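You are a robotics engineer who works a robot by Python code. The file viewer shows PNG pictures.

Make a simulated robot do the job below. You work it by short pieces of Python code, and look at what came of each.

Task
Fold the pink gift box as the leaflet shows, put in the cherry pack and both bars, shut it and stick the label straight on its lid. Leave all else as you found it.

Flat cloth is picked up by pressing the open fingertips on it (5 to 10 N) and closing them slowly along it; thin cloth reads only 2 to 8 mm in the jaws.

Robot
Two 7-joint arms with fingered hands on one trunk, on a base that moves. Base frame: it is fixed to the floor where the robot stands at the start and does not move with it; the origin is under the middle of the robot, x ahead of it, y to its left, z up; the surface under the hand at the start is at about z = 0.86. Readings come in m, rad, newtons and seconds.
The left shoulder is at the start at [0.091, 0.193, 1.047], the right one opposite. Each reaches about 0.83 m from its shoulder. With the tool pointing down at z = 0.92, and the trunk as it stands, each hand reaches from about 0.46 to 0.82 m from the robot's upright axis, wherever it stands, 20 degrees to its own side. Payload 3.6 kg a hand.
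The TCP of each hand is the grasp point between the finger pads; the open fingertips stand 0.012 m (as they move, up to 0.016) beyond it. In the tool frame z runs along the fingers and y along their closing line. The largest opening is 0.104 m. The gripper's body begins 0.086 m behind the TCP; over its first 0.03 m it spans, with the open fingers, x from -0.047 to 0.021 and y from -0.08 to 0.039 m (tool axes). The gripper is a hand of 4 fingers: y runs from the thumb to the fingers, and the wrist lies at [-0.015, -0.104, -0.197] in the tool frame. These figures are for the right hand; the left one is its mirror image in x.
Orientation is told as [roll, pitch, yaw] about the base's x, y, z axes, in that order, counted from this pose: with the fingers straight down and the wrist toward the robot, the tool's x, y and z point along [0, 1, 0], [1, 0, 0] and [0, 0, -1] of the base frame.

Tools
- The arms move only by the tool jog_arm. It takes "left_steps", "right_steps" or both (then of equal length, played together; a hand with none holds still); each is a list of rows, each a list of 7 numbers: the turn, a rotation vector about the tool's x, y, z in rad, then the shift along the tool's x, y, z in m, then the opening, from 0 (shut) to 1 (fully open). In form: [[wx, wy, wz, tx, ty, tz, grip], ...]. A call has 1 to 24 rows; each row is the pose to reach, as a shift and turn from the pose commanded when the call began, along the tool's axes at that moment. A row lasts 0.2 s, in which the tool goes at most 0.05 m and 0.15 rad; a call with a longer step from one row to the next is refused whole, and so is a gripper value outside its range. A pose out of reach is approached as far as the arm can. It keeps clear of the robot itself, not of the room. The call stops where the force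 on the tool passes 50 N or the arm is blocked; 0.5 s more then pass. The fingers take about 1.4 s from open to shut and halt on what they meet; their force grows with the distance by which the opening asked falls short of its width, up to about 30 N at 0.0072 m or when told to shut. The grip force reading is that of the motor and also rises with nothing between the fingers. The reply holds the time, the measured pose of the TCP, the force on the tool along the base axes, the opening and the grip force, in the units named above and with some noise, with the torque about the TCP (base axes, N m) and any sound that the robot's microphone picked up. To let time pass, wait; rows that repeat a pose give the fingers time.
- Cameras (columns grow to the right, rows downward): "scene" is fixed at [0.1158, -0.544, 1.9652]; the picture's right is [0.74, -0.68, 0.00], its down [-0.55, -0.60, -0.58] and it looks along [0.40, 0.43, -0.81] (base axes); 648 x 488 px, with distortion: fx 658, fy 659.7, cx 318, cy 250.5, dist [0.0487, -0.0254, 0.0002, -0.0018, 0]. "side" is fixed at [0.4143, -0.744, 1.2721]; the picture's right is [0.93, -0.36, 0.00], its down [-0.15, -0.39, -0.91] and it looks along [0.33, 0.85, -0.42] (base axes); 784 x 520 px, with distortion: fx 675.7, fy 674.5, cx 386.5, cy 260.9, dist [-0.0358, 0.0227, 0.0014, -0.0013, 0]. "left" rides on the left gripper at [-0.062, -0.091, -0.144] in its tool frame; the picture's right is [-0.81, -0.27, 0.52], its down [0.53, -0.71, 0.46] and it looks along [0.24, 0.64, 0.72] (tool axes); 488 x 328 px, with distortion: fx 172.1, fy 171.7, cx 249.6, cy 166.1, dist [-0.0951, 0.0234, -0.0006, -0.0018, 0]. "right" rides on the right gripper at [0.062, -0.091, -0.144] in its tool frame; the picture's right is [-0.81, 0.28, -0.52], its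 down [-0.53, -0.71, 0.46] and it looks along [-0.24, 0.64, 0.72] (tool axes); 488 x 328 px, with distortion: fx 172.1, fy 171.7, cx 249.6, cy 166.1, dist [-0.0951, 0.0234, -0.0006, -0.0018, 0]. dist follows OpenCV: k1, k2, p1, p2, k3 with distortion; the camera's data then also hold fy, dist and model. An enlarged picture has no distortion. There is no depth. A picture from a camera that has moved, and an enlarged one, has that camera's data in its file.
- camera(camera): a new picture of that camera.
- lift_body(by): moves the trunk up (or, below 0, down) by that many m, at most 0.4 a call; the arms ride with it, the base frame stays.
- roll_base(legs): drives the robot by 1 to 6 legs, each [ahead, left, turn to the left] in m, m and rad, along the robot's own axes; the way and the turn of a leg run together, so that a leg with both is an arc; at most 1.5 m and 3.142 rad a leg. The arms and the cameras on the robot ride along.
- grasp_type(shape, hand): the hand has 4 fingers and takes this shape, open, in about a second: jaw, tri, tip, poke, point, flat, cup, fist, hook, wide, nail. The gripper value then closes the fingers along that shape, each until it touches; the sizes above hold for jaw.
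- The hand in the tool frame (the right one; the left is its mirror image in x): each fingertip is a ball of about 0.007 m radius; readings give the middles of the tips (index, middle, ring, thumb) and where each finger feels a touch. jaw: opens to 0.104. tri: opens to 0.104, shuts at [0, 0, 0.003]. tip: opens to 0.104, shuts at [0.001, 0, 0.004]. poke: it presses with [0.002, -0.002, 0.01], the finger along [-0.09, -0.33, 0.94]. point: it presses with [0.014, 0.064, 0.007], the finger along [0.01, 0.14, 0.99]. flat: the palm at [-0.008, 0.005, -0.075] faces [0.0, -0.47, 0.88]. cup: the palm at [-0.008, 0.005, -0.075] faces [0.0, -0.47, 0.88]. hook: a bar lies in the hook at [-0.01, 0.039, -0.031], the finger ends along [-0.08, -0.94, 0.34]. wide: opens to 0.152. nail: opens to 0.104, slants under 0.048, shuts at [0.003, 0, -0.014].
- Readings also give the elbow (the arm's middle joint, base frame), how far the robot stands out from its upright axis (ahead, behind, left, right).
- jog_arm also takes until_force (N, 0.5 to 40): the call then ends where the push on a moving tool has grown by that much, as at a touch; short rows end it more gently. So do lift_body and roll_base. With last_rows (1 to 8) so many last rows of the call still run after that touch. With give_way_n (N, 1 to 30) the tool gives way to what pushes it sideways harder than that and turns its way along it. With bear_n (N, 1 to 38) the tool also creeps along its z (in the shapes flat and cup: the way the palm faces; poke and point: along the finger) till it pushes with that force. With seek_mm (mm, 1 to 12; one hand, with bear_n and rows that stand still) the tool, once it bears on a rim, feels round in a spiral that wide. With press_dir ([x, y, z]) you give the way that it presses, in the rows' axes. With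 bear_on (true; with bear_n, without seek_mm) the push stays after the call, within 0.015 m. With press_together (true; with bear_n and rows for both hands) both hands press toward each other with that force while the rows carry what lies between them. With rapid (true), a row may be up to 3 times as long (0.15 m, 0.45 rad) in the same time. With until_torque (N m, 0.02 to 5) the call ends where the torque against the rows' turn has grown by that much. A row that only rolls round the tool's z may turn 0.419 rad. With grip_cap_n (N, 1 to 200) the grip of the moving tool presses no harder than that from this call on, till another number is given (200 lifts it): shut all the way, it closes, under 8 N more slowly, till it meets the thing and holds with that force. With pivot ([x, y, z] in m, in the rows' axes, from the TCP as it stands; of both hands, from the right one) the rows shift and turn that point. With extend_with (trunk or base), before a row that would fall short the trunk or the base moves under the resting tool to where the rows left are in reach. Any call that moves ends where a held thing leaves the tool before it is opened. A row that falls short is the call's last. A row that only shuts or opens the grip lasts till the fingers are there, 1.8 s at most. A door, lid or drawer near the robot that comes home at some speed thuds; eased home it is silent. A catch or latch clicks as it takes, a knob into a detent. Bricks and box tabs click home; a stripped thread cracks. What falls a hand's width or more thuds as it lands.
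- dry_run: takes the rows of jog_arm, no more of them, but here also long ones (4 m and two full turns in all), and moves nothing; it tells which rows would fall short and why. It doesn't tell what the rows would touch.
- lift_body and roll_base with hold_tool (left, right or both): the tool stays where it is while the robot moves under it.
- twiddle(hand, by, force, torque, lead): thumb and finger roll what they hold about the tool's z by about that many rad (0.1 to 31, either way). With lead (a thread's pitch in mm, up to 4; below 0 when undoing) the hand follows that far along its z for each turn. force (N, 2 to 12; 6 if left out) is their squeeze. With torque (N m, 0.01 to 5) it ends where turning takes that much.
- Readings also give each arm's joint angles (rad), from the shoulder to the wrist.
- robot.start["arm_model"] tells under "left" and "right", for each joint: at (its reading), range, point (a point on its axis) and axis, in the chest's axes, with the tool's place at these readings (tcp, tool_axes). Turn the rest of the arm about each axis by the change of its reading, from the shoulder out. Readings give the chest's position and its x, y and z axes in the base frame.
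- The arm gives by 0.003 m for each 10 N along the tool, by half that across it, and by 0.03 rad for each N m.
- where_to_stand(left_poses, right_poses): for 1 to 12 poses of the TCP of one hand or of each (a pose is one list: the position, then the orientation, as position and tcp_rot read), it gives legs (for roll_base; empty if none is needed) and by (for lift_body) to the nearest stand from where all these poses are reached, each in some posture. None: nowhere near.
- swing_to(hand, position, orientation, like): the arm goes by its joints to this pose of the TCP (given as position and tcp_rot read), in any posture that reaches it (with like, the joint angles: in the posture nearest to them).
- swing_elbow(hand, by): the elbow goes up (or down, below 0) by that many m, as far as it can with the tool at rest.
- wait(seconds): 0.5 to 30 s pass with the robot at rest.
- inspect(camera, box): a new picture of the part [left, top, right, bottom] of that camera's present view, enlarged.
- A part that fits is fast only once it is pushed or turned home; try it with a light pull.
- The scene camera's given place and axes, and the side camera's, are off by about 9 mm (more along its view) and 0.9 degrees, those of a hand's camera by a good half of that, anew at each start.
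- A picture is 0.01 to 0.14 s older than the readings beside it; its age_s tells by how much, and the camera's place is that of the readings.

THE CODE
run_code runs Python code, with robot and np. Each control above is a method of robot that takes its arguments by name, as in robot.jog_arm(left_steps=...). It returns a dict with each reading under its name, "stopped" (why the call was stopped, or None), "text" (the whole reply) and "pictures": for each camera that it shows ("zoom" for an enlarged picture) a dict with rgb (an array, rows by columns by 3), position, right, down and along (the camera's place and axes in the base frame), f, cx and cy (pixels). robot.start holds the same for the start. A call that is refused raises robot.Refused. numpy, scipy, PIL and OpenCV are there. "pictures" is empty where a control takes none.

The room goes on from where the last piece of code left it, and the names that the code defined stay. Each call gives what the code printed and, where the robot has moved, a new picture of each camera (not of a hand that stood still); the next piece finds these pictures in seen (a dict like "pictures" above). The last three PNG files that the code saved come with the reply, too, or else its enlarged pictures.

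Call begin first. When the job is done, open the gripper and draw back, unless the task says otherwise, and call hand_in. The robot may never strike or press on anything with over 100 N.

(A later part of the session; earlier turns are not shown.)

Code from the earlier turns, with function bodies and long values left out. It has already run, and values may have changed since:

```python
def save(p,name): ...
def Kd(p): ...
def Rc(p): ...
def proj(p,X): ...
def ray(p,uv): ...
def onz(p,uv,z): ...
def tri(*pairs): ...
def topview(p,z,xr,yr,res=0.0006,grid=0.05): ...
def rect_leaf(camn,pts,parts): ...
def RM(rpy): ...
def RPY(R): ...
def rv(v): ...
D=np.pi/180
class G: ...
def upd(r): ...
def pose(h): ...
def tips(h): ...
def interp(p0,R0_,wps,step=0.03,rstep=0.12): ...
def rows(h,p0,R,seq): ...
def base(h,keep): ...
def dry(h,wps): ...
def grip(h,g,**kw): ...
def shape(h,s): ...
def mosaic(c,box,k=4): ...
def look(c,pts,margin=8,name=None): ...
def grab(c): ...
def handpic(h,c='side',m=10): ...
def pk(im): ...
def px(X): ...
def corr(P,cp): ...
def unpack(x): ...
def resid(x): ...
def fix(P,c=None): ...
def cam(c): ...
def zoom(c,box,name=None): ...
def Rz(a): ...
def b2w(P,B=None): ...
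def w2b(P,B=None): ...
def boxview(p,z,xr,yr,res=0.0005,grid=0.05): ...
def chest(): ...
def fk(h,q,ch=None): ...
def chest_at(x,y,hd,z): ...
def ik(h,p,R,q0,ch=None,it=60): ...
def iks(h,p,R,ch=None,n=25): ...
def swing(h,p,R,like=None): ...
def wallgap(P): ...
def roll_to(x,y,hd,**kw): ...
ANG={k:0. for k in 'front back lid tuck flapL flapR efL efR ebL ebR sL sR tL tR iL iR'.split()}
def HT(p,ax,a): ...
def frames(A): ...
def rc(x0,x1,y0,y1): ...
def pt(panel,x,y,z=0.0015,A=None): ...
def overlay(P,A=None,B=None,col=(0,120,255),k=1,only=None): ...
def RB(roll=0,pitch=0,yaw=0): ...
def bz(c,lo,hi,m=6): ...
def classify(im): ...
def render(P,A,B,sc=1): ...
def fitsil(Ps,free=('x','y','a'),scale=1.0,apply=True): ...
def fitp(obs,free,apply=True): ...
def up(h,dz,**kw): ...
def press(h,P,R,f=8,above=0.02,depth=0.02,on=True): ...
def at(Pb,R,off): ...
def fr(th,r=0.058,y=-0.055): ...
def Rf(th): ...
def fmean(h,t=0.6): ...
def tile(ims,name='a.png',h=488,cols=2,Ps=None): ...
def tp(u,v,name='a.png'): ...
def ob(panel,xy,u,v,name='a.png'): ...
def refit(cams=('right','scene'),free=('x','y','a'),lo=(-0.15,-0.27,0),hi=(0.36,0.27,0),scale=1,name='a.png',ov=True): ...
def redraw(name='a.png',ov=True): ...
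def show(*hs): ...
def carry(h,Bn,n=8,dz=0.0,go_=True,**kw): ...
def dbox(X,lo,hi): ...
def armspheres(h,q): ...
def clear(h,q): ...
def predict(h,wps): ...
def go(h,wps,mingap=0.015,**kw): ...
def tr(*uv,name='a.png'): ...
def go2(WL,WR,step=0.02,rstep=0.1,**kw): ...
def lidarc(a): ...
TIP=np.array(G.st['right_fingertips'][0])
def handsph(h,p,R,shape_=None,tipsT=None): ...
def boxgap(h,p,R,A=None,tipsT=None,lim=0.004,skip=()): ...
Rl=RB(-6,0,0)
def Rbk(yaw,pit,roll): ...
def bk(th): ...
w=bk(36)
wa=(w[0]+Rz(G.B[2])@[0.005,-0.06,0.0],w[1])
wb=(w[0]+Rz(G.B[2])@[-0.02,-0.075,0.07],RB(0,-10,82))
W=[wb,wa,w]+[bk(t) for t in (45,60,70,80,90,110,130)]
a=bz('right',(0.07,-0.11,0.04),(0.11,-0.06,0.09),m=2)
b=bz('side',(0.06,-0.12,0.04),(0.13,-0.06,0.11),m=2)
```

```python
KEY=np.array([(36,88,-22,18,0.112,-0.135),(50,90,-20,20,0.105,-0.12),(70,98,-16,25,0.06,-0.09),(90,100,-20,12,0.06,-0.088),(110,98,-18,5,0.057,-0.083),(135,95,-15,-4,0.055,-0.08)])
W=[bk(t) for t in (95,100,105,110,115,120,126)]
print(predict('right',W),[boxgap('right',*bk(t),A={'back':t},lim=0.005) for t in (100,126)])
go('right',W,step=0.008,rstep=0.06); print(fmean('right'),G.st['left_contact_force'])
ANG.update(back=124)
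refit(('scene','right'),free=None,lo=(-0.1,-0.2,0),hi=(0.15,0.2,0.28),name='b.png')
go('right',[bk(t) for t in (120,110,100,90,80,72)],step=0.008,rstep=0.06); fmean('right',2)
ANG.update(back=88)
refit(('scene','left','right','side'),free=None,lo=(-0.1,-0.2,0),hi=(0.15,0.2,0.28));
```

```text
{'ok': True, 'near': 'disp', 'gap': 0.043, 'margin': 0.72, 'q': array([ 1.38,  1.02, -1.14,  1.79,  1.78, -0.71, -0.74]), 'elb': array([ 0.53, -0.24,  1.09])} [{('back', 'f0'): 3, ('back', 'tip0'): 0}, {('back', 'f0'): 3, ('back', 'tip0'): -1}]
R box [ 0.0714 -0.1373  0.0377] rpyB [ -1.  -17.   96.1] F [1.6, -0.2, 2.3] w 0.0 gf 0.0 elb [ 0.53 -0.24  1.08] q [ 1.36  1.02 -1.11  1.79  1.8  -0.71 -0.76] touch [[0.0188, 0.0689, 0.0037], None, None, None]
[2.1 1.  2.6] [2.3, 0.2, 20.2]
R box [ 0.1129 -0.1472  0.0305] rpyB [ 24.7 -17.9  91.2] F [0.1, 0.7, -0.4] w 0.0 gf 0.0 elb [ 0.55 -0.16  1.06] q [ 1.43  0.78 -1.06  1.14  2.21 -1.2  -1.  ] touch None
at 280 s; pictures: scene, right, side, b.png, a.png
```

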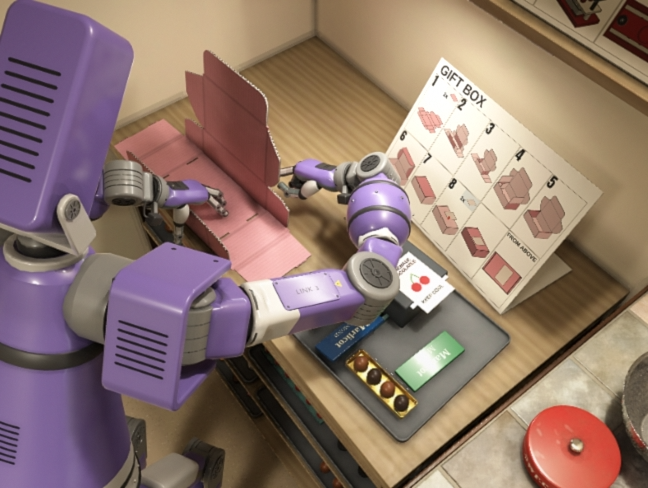

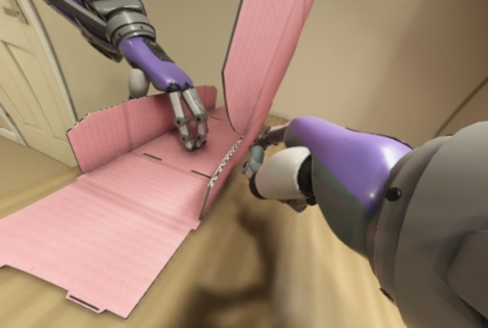

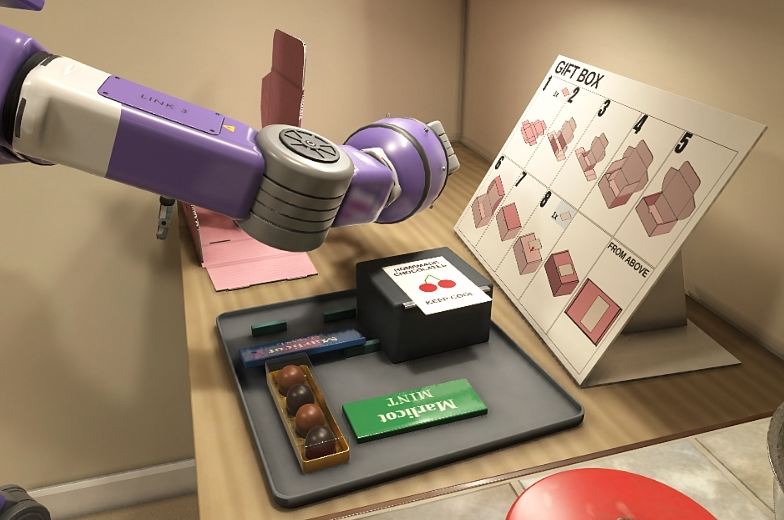

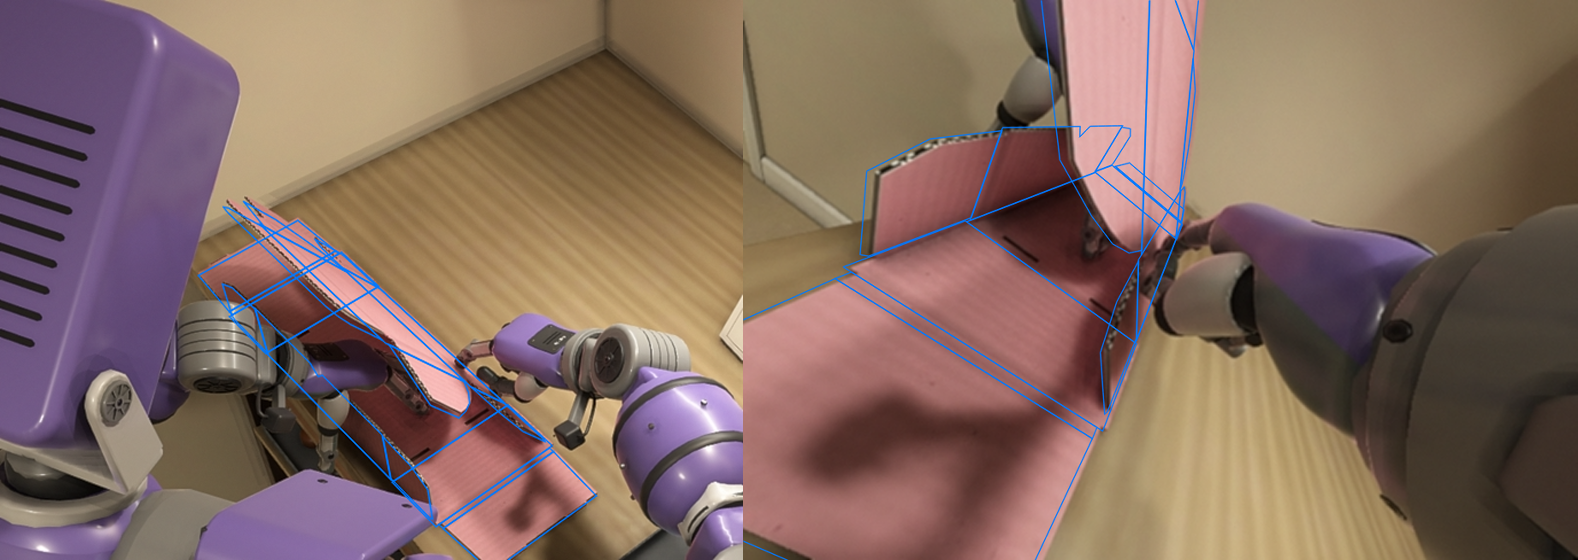

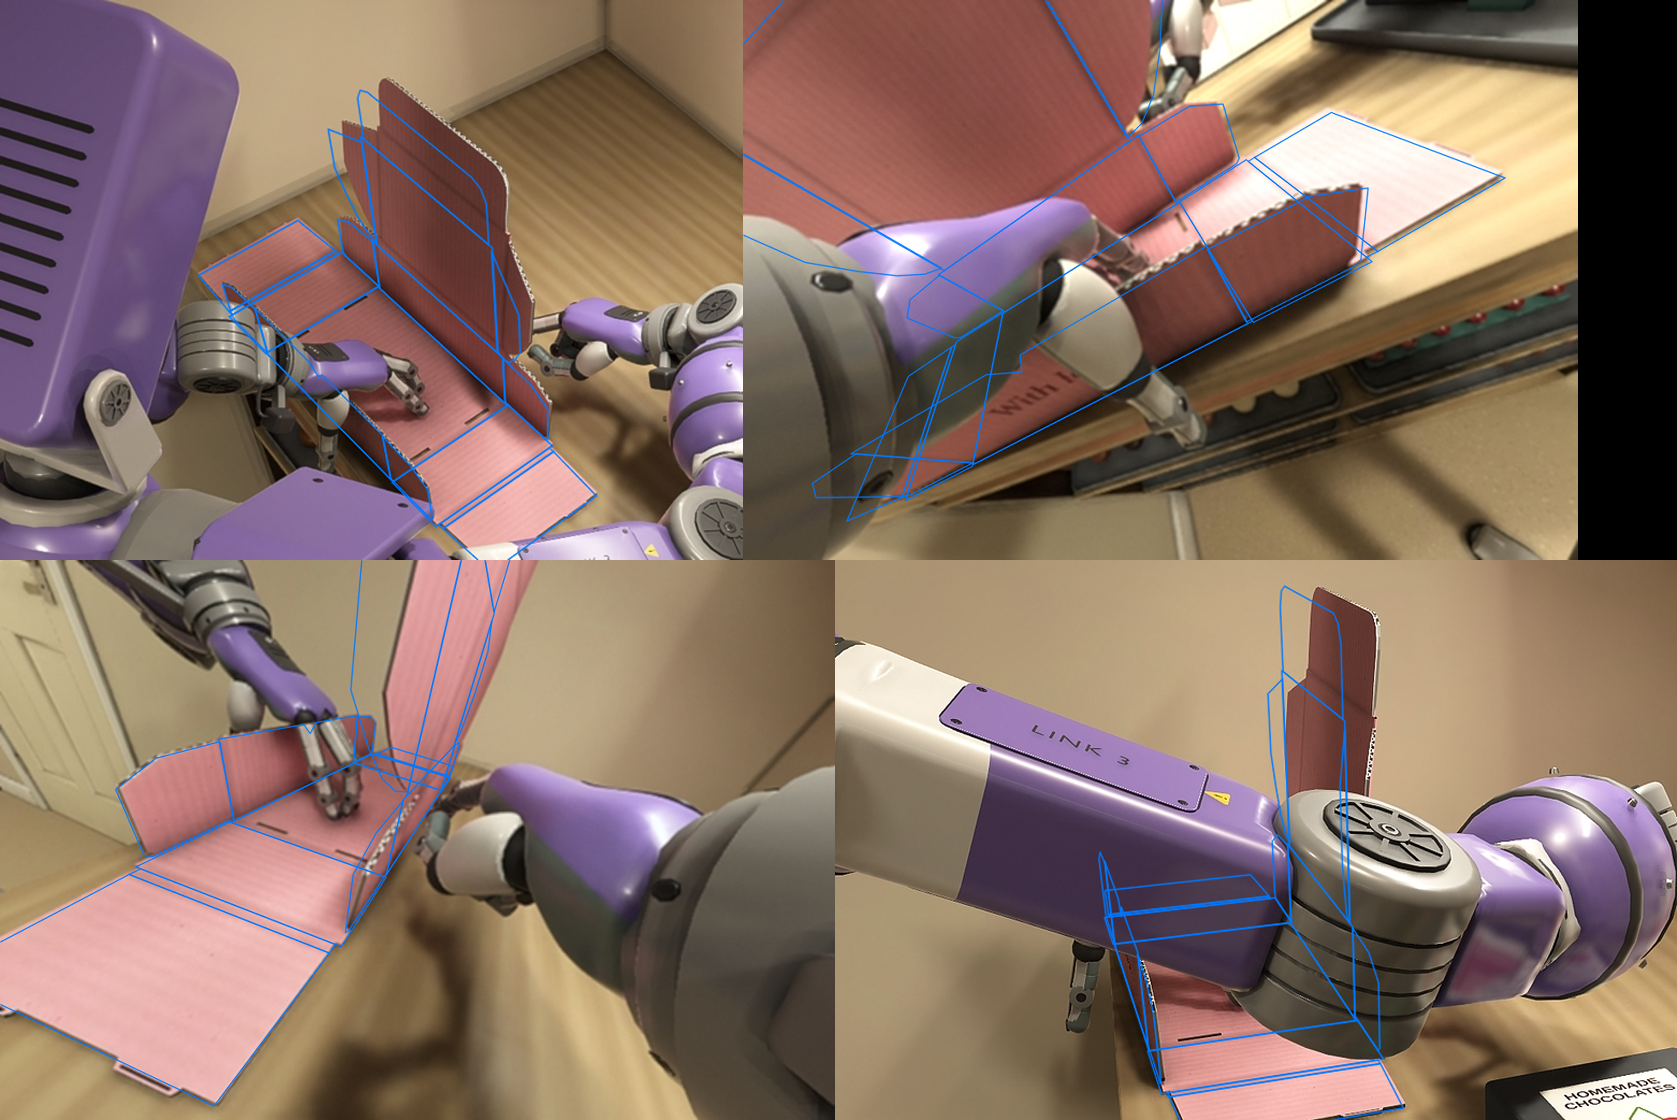

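```python
fitp([ob('lid',(0.2925,0.105),378,128),ob('lid',(0.2925,-0.105),510,234),ob('flapL',(0.263,0.169),344,121),ob('lid',(0.2925,-0.105),1376,717),ob('lid',(0.2925,0.105),1310,679),ob('flapR',(0.212,-0.169),385,692),ob('ebR',(0.13,-0.183),364,868),ob('ebR',(0.13,-0.183),1224,105)],['back','lid','flapR'])
up('left',0.11,quiet=True)
Rl=RB(0,-1,0); go('left',[(b2w([-0.004,0.015,0.125]),Rl,0.8)])
press('left',[-0.004,0.015,0.015],Rl,f=18,above=0.012); print(w2b(tips('left')))
def earp(name,ph,r,z):
    s=1 if name[-1]=='L' else -1; sx=-1 if name[1]=='f' else 1
    return pt(name,sx*(0.075+z),s*(0.1125+r),-0.008,A={name:ph})
def e_bR(ph): return at(earp('ebR',ph,0.056,np.interp(ph,[0,60,127],[0.032,0.035,0.04])),Rbk(np.interp(ph,[0,45,127],[108,100,70]),np.interp(ph,[0,127],[-14,-10]),np.interp(ph,[0,60],[10,0])),TIP)
for ph in (-12,0,20,45,70,90,110,130):
    w=e_bR(ph); print(ph,boxgap('right',*w,A={'ebR':max(ph,0)},lim=0.006),predict('right',[w]))
```

```text
fit B [0.5591 0.314 ] -0.1 {'back': np.float64(84.3), 'lid': np.float64(-3.5), 'flapR': np.float64(15.5)} res [ 1.1 -0.   0.9  3.  -0.6  1.   1.1  3.7 -0.3 -7.5 -1.3  2.3 -2.8  5.  -1.6 -1.3]
L box [-0.0043  0.0174  0.1237] rpyB [-0.4 -0.9  0.2] F [-0.3, 0.0, -0.1] w 0.0867 gf 0.0 elb [0.23 0.49 1.05] q [ 1.45  0.55 -0.89  2.    0.83 -1.52  0.6 ] touch None
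L box [-0.0011  0.0136  0.0133] rpyB [ 0.2 -0.9 -0.3] F [-0.4, 0.8, 17.5] w 0.0825 gf 0.1 elb [0.2  0.48 1.01] q [ 1.25  0.56 -1.    1.91  0.63 -1.28  0.57] touch [None, [0.0088, 0.0486, 0.0128], None, [-0.0029, -0.0571, 0.0098]]
[[ 0.0483  0.0075  0.0102]
 [ 0.0466  0.0247  0.0111]
 [ 0.0481  0.0412  0.0132]
 [-0.0519  0.0141  0.0098]]
-12 {} {'ok': True, 'near': 'disp', 'gap': 0.031, 'margin': 0.67, 'q': array([ 1.37,  0.91, -1.02,  1.2 ,  2.17, -1.27, -1.32]), 'elb': array([ 0.54, -0.21,  1.07])}
0 {('ebR', 'f0'): 0, ('ebR', 'tip0'): -1} {'ok': True, 'near': 'disp', 'gap': 0.03, 'margin': 0.67, 'q': array([ 1.35,  0.95, -1.02,  1.27,  2.18, -1.24, -1.3 ]), 'elb': array([ 0.54, -0.22,  1.07])}
20 {('ebR', 'f0'): 1, ('ebR', 'tip0'): -1} {'ok': True, 'near': 'disp', 'gap': 0.036, 'margin': 0.68, 'q': array([ 1.3 ,  1.06, -1.03,  1.52,  2.13, -1.06, -1.18]), 'elb': array([ 0.52, -0.25,  1.09])}
45 {('ebR', 'f0'): 1, ('ebR', 'tip0'): 0} {'ok': True, 'near': 'disp', 'gap': 0.041, 'margin': 0.71, 'q': array([ 1.28,  1.16, -1.07,  1.77,  2.  , -0.85, -1.  ]), 'elb': array([ 0.51, -0.28,  1.1 ])}
70 {('ebR', 'f0'): 2, ('ebR', 'tip0'): 0} {'ok': True, 'near': 'disp', 'gap': 0.045, 'margin': 0.51, 'q': array([ 1.33,  1.23, -1.18,  2.  ,  1.68, -0.63, -0.57]), 'elb': array([ 0.5 , -0.29,  1.12])}
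90 {('ebR', 'f0'): 2, ('ebR', 'tip0'): 0} {'ok': True, 'near': 'disp', 'gap': 0.044, 'margin': 0.4, 'q': array([ 1.39,  1.22, -1.27,  2.12,  1.32, -0.58, -0.12]), 'elb': array([ 0.51, -0.29,  1.12])}
110 {('ebR', 'f0'): 2, ('ebR', 'tip0'): 0} {'ok': True, 'near': 'disp', 'gap': 0.046, 'margin': 0.33, 'q': array([ 1.42,  1.17, -1.31,  2.19,  0.98, -0.65,  0.31]), 'elb': array([ 0.52, -0.27,  1.11])}
130 {('ebR', 'f0'): 2, ('ebR', 'tip0'): 1} {'ok': True, 'near': 'disp', 'gap': 0.045, 'margin': 0.31, 'q': array([ 1.44,  1.1 , -1.33,  2.21,  0.79, -0.76,  0.56]), 'elb': array([ 0.53, -0.25,  1.1 ])}
at 287 s; pictures: scene, left, side
```

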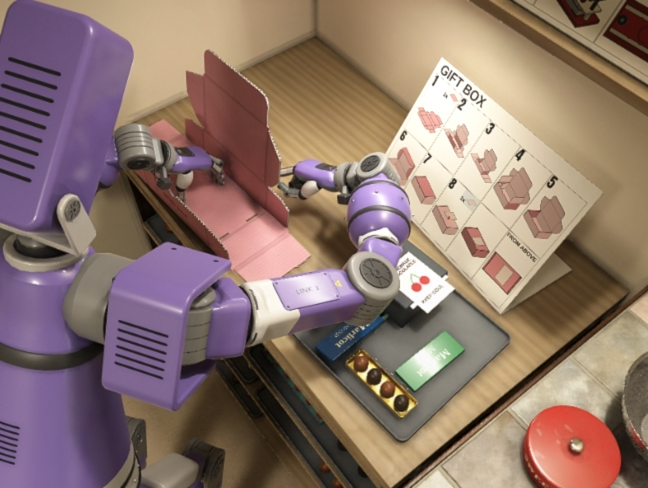

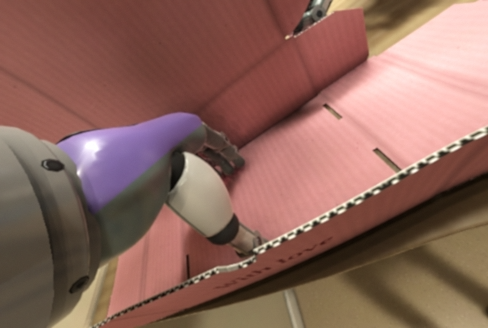

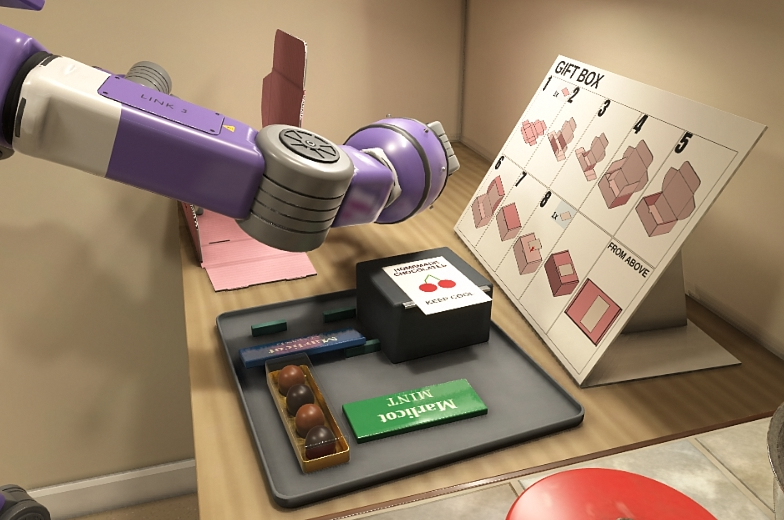

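```python
go('right',[e_bR(-14)],step=0.02)
go('right',[e_bR(a) for a in np.arange(-5,50,10)],step=0.008,rstep=0.06)
go('right',[e_bR(a) for a in list(np.arange(55,125,10))+[127]],step=0.008,rstep=0.06); print(fmean('right'))
ANG['ebR']=125
refit(('left','right'),free=None,lo=(-0.08,-0.2,0),hi=(0.1,-0.05,0.08),name='b.png')
go('right',[e_bR(a) for a in (115,100,85,70)],step=0.01,rstep=0.08); fmean('right',1)
ANG['ebR']=88
refit(('left','right'),free=None,lo=(-0.08,-0.2,0),hi=(0.1,-0.05,0.08));
```

```text
R box [ 0.1288 -0.2175  0.0113] rpyB [ 10.2 -16.9 105.4] F [0.2, 0.0, -0.5] w 0.0 gf 0.0 elb [ 0.54 -0.2   1.07] q [ 1.37  0.89 -1.    1.18  2.16 -1.29 -1.32] touch None
R box [ 0.0685 -0.2164  0.0237] rpyB [  2.6 -13.1  99.2] F [0.4, -0.7, -0.7] w 0.0 gf 0.1 elb [ 0.51 -0.27  1.1 ] q [ 1.27  1.16 -1.05  1.77  2.   -0.86 -1.  ] touch [[0.0194, 0.068, 0.0061], None, None, None]
R box [ 0.0206 -0.1487  0.0349] rpyB [ -0.2 -10.   70.2] F [-0.4, -1.1, 0.2] w 0.096 gf 0.1 elb [ 0.51 -0.26  1.08] q [ 1.25  1.07 -1.1   2.21  0.82 -0.82  0.46] touch [[0.0104, 0.0696, 0.0048], None, None, None]
[-0.7 -0.9  0.6]
R box [ 0.0444 -0.1993  0.0296] rpyB [  0.2 -12.   90.7] F [0.0, 0.2, 0.8] w 0.096 gf 0.0 elb [ 0.51 -0.29  1.11] q [ 1.3   1.22 -1.14  2.    1.68 -0.64 -0.57] touch None
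at 299 s; pictures: scene, right, side, b.png, a.png
```

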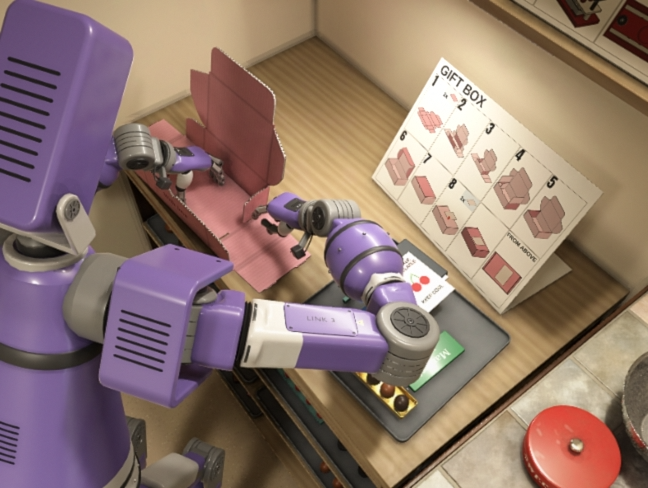

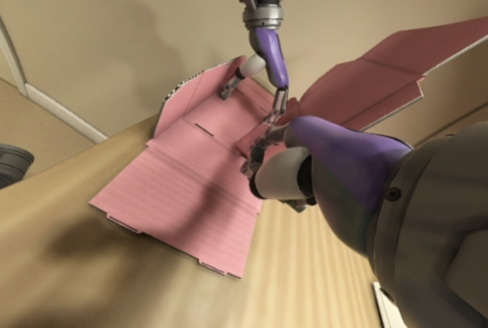

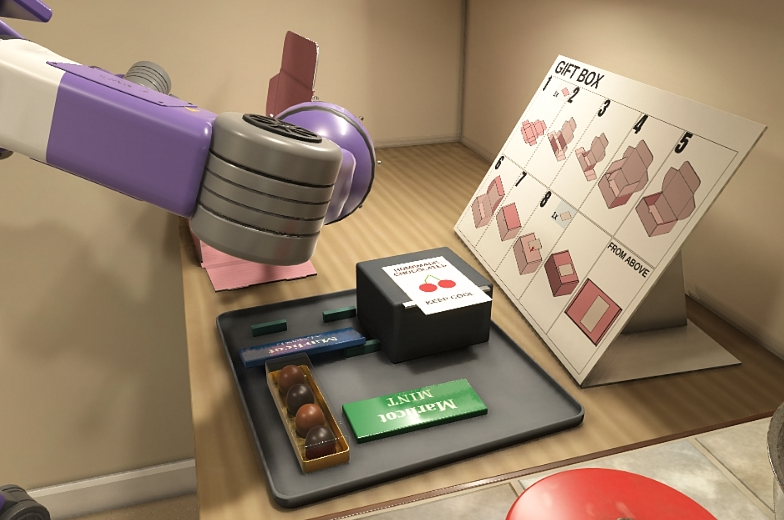

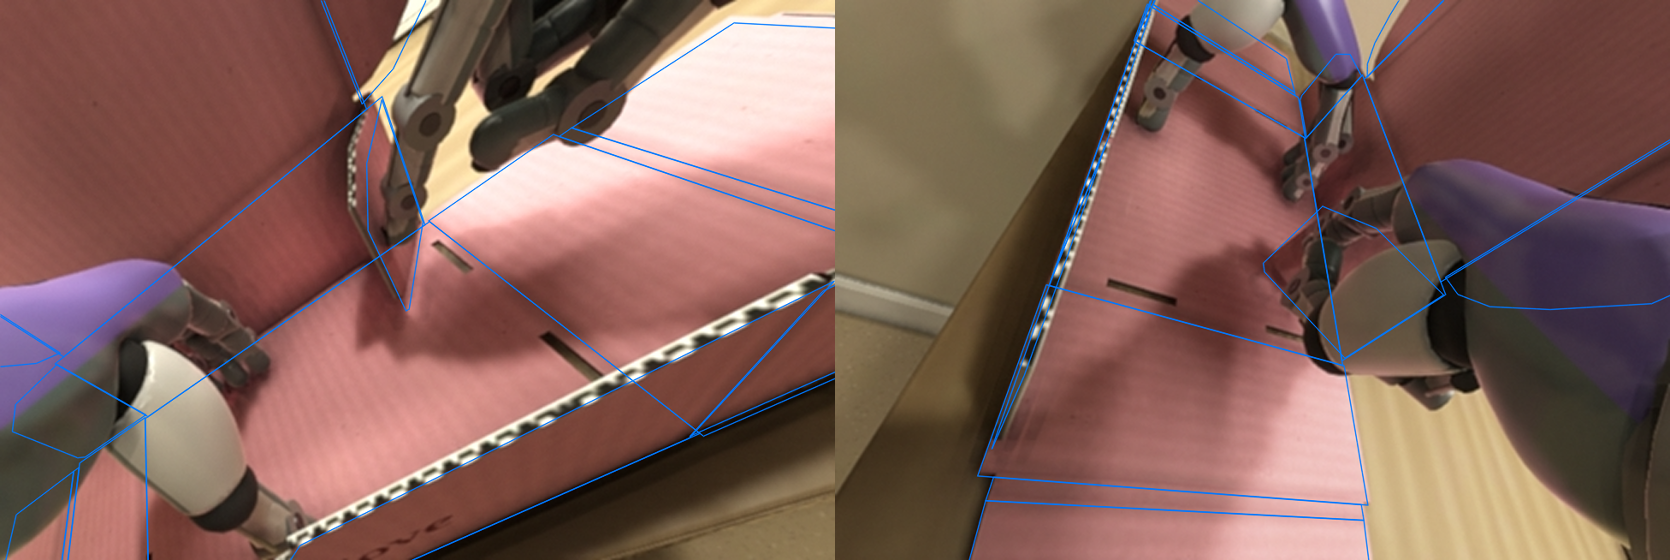

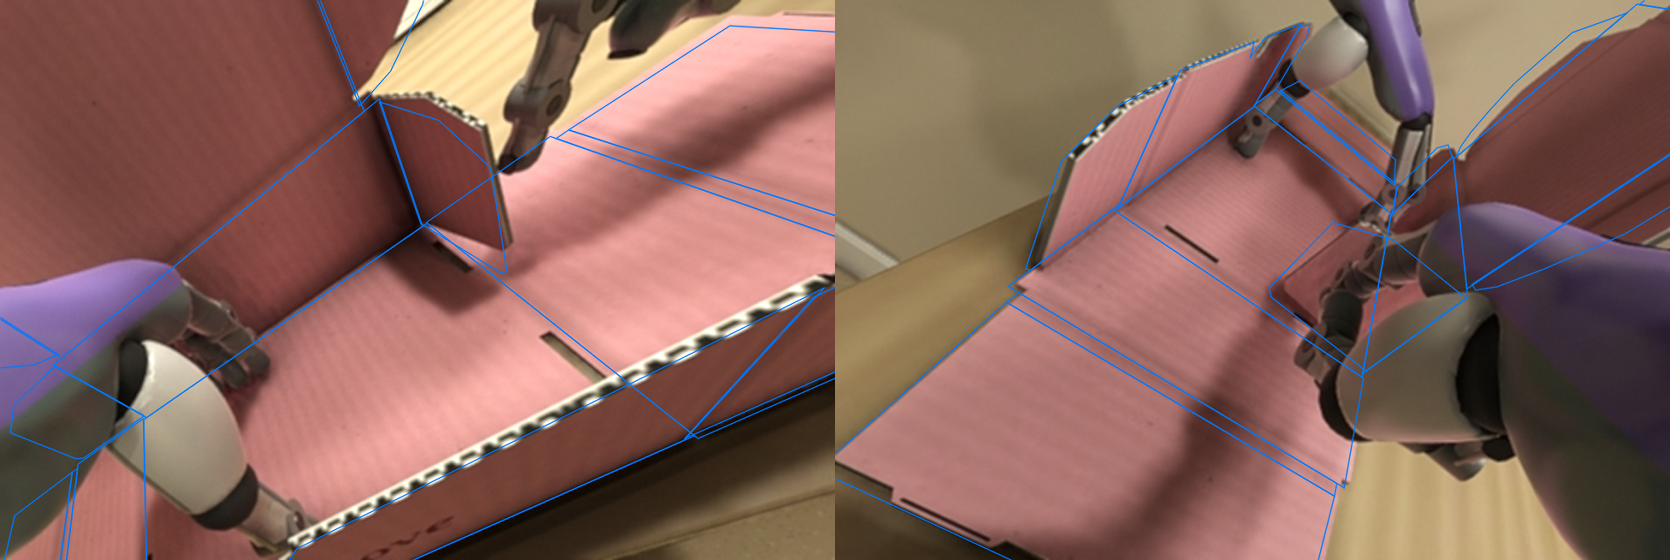

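```python
p,R=pose('right'); go('right',[(p+Rz(G.B[2])@[-0.01,-0.04,0.03],R),(b2w([0.06,-0.29,0.15]),RB(0,-5,70))])
fmean('right',3)
refit(('scene','left','right','side'),free=None,lo=(-0.1,-0.2,0),hi=(0.15,0.2,0.28));
```

```text
R box [ 0.0601 -0.2924  0.1489] rpyB [ 0.  -4.9 69.8] F [0.4, -0.3, -0.3] w 0.096 gf 0.1 elb [ 0.45 -0.35  1.19] q [ 1.43  1.57 -0.95  2.23  1.63 -0.86 -0.07] touch None
at 304 s; pictures: scene, right, side, a.png
```

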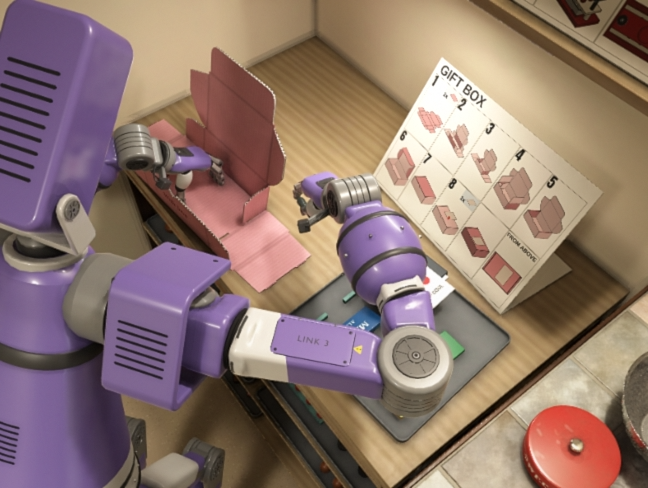

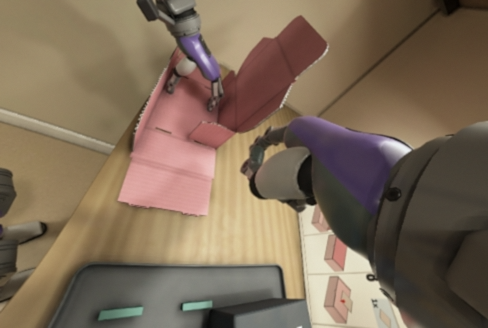

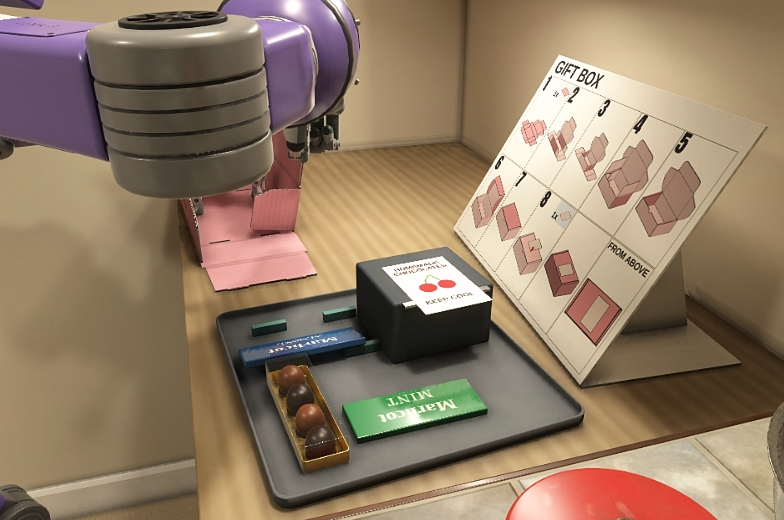

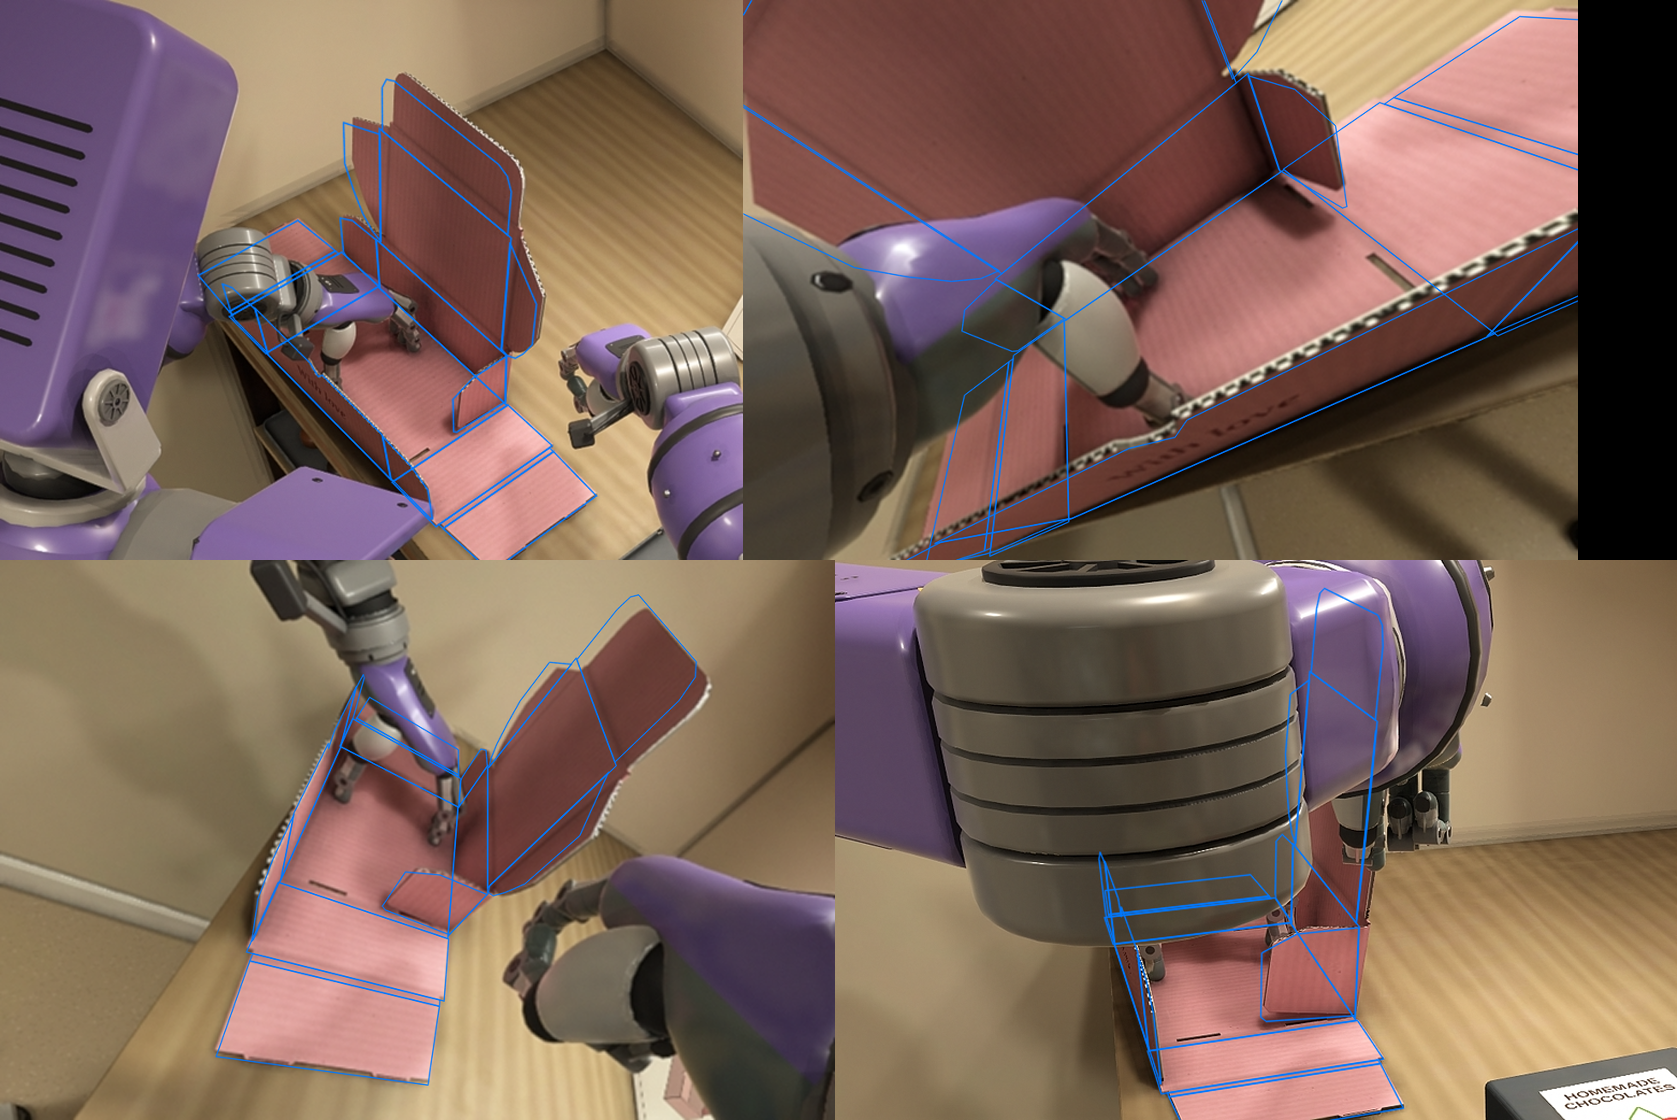

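```python
ANG.update(back=81.5,lid=-3.5,ebR=88)
up('left',0.02,quiet=True)
roll_to(0.02,0.07,18*D,hold_tool='left')
press('left',[-0.004,0.015,0.015],RB(0,-1,0),f=18,above=0.008)
def e_fR(ph): return at(earp('efR',ph,0.056,np.interp(ph,[0,60,127],[0.025,0.03,0.04])),Rbk(np.interp(ph,[0,60,127],[40,75,105]),np.interp(ph,[0,127],[-5,-10]),0),TIP)
for ph in (-12,0,20,45,70,90,110,130):
    w=e_fR(ph); print(ph,boxgap('right',*w,A={'efR':max(ph,0)},lim=0.006),predict('right',[w]))
w=e_fR(-15); wa=(w[0]+[0,0,0.09],w[1])
W=[wa,w]+[e_fR(a) for a in (0,30,60,90,127)]; print(predict('right',W)); dry('right',W)
print([boxgap('right',p,R) for p,R,_ in interp(*pose('right'),W[:2],0.03,0.2)])
```

```text
base [0.0224, 0.0648, 0.315] [0.666, 0.26, 0.407, 0.57] None
L box [-0.0016  0.0133  0.0247] rpyB [ 0.2 -1.1  0.1] F [-0.3, -0.2, 0.1] w 0.0825 gf 0.1 elb [0.2  0.47 1.02] q [ 1.32  0.53 -0.92  1.67  0.63 -1.26  0.56] touch None
R box [-0.0561 -0.3654  0.149 ] rpyB [ 0.  -4.9 58.9] F [-0.1, -0.8, -0.7] w 0.096 gf 0.1 elb [ 0.26 -0.39  1.19] q [ 1.43  1.57 -0.94  2.23  1.63 -0.86 -0.07] touch None
L box [-0.0026  0.0142  0.0133] rpyB [ 0.2 -0.9 -0. ] F [1.1, -0.6, 19.0] w 0.0845 gf 0.0 elb [0.19 0.47 1.02] q [ 1.31  0.52 -0.92  1.65  0.62 -1.24  0.55] touch [None, [0.0093, 0.0492, 0.0123], None, [-0.0029, -0.0576, 0.0099]]
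-12 {} {'ok': True, 'near': 'table', 'gap': 0.092, 'margin': 0.04, 'q': array([ 1.18,  0.94, -1.19,  2.45,  0.39, -1.31,  1.03]), 'elb': array([ 0.35, -0.28,  1.04])}
0 {('efR', 'f0'): -1, ('efR', 'tip0'): -1} {'ok': True, 'near': 'table', 'gap': 0.091, 'margin': 0.07, 'q': array([ 1.19,  0.96, -1.18,  2.42,  0.42, -1.27,  1.01]), 'elb': array([ 0.35, -0.28,  1.05])}
20 {('efR', 'f0'): -1, ('efR', 'tip0'): -1} {'ok': True, 'near': 'tray', 'gap': 0.09, 'margin': 0.18, 'q': array([ 1.22,  1.05, -1.14,  2.3 ,  0.65, -0.99,  0.7 ]), 'elb': array([ 0.35, -0.3 ,  1.07])}
45 {('efR', 'f0'): 0, ('efR', 'tip0'): -1} {'ok': True, 'near': 'tray', 'gap': 0.082, 'margin': 0.28, 'q': array([ 1.3 ,  1.03, -1.12,  2.07,  1.06, -0.81,  0.16]), 'elb': array([ 0.36, -0.3 ,  1.08])}
70 {('efR', 'f0'): 0, ('efR', 'tip0'): -1} {'ok': True, 'near': 'tray', 'gap': 0.088, 'margin': 0.31, 'q': array([ 1.36,  0.93, -1.11,  1.83,  1.43, -0.83, -0.36]), 'elb': array([ 0.38, -0.27,  1.07])}
90 {('efR', 'f0'): 1, ('efR', 'tip0'): -1} {'ok': True, 'near': 'table', 'gap': 0.094, 'margin': 0.32, 'q': array([ 1.41,  0.82, -1.09,  1.65,  1.61, -0.93, -0.65]), 'elb': array([ 0.39, -0.24,  1.07])}
110 {('efR', 'f0'): 1, ('efR', 'tip0'): 0} {'ok': True, 'near': 'disp', 'gap': 0.096, 'margin': 0.33, 'q': array([ 1.45,  0.7 , -1.07,  1.47,  1.73, -1.04, -0.88]), 'elb': array([ 0.41, -0.2 ,  1.06])}
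130 {('efR', 'f0'): 1, ('efR', 'tip0'): 0, ('ebR', 'f1'): -1, ('ebR', 'f2'): -5} {'ok': True, 'near': 'disp', 'gap': 0.096, 'margin': 0.34, 'q': array([ 1.49,  0.59, -1.07,  1.33,  1.79, -1.14, -1.04]), 'elb': array([ 0.42, -0.17,  1.06])}
{'ok': False, 'near': 'tray', 'gap': 0.083, 'margin': 0.03, 'q': array([ 1.61,  0.64, -1.28,  1.33,  1.94, -1.04, -1.08]), 'elb': array([ 0.43, -0.18,  1.09])}
right hand would fall short: row 1, 2 (row 1: joint 4 at its end (1 is at the shoulder); short by 0.064 m and 0.122 rad; another posture of the arm reaches the last pose; with extend_with the robot looks for a place from which the rows are in reach)
right fingertips at the last pose, as now bent (base frame): [[0.536, 0.23, 0.903], [0.578, 0.16, 0.948], [0.593, 0.161, 0.951], [0.54, 0.194, 0.924]]
[{}, {}, {}, {}, {}, {}, {}, {}, {}]
at 311 s; pictures: scene, right, side
```

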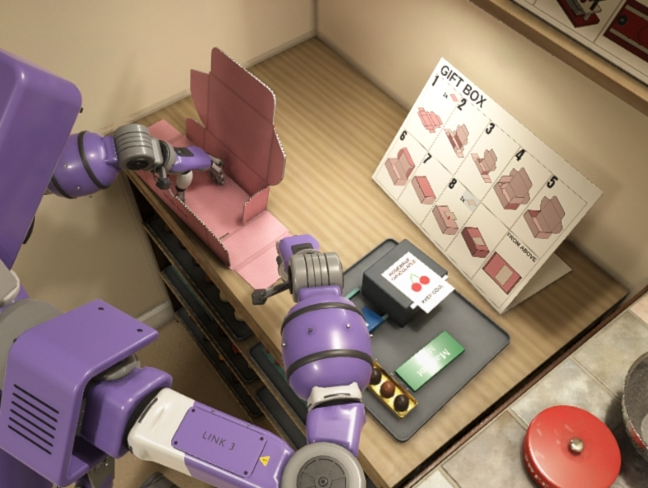

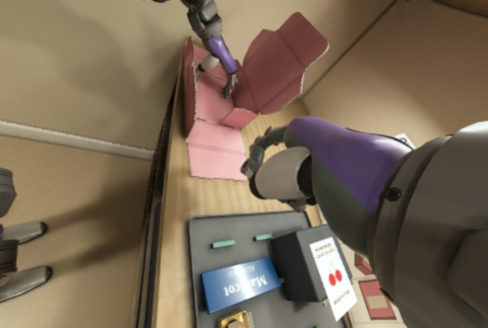

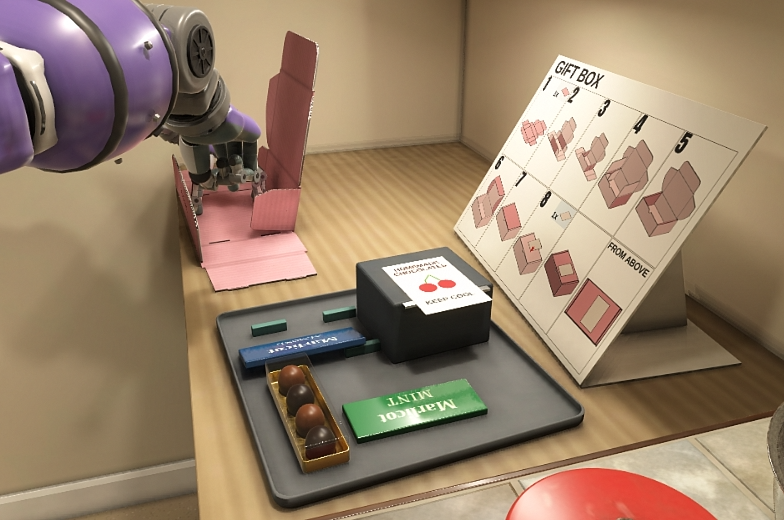

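```python
def e_fR(ph): return at(earp('efR',ph,0.056,np.interp(ph,[0,60,127],[0.027,0.033,0.048])),Rbk(np.interp(ph,[0,60,127],[62,75,78]),np.interp(ph,[0,127],[0,-3]),0),TIP)
for ph in (-12,0,45,90,110,130):
    w=e_fR(ph); print(ph,boxgap('right',*w,A={'efR':max(ph,0)},lim=0.006))
w=e_fR(-13)
WA=[at([-0.03,-0.225,0.06],RB(0,0,62),TIP),at([-0.096,-0.205,0.03],RB(0,0,62),TIP),w]
W=WA+[e_fR(a) for a in (0,30,60,90,127)]; pr=predict('right',W); print(pr); r=dry('right',W)
g=[boxgap('right',p,R) for p,R,_ in interp(*pose('right'),WA,0.02,0.2)]; print(g)
if 'every row' in r['text'] and not any(g):
    go('right',WA,step=0.02)
    go('right',[e_fR(a) for a in np.arange(-5,50,10)],step=0.008,rstep=0.06)
    go('right',[e_fR(a) for a in list(np.arange(55,125,10))+[127]],step=0.008,rstep=0.06); print(fmean('right'))
    go('right',[e_fR(a) for a in (115,100,85,70)],step=0.01,rstep=0.08); fmean('right',1)
    ANG['efR']=88
    p,R=pose('right'); go('right',[(p+Rz(G.B[2])@[0.03,-0.03,0.03],R),(b2w([0.02,-0.29,0.12]),RB(0,-5,70))])
    refit(('scene','left','right','side'),free=None,lo=(-0.09,-0.2,0),hi=(0.1,-0.05,0.08));
```

```text
-12 {}
0 {('efR', 'f0'): -2, ('efR', 'tip0'): -1}
45 {('efR', 'f0'): -1, ('efR', 'tip0'): -1}
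90 {('efR', 'f0'): 0, ('efR', 'tip0'): 0}
110 {('efR', 'f0'): 1, ('efR', 'tip0'): 0}
130 {('efR', 'f0'): 1, ('efR', 'tip0'): 1}
{'ok': True, 'near': 'tray', 'gap': 0.084, 'margin': 0.19, 'q': array([ 1.49,  0.75, -1.15,  1.78,  1.29, -0.99, -0.14]), 'elb': array([ 0.41, -0.21,  1.08])}
every row is in reach
right fingertips at the last pose, as now bent (base frame): [[0.536, 0.23, 0.911], [0.543, 0.154, 0.965], [0.558, 0.149, 0.969], [0.524, 0.198, 0.936]]
[{}, {}, {}, {}, {}, {}, {}, {}, {}, {}, {}, {}, {}, {}]
R box [-0.1123 -0.2242  0.0305] rpyB [-0.2 -0.2 61.9] F [0.0, -0.5, 0.1] w 0.096 gf 0.0 elb [ 0.36 -0.3   1.08] q [ 1.29  1.03 -1.12  2.3   0.88 -1.06  0.46] touch None
R box [-0.0513 -0.222   0.0302] rpyB [ 0.2 -0.6 71.8] F [-1.4, -1.5, -0.5] w 0.096 gf 0.1 elb [ 0.37 -0.28  1.08] q [ 1.38  0.98 -1.12  2.    1.22 -0.96 -0.01] touch [[0.0104, 0.0691, -0.003], None, None, None]
R box [-0.0224 -0.1501  0.0473] rpyB [-0.2 -3.2 78. ] F [-0.2, -1.2, -0.6] w 0.0 gf 0.0 elb [ 0.41 -0.21  1.08] q [ 1.49  0.75 -1.14  1.78  1.29 -1.   -0.14] touch [[0.0187, 0.0682, 0.0042], None, None, None]
[ 0.4 -1.1 -0.8]
R box [-0.0275 -0.2059  0.0339] rpyB [ 0.1 -1.7 75.7] F [0.6, -0.1, 0.2] w 0.0958 gf 0.1 elb [ 0.39 -0.26  1.08] q [ 1.42  0.9  -1.12  1.87  1.31 -0.97 -0.16] touch None
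R box [ 0.0201 -0.2886  0.1205] rpyB [-0.2 -4.6 70.1] F [-0.6, 0.0, 0.4] w 0.0958 gf 0.1 elb [ 0.36 -0.31  1.12] q [ 1.52  1.12 -0.98  1.84  1.6  -1.03 -0.31] touch None
at 326 s; pictures: scene, right, side, a.png
```

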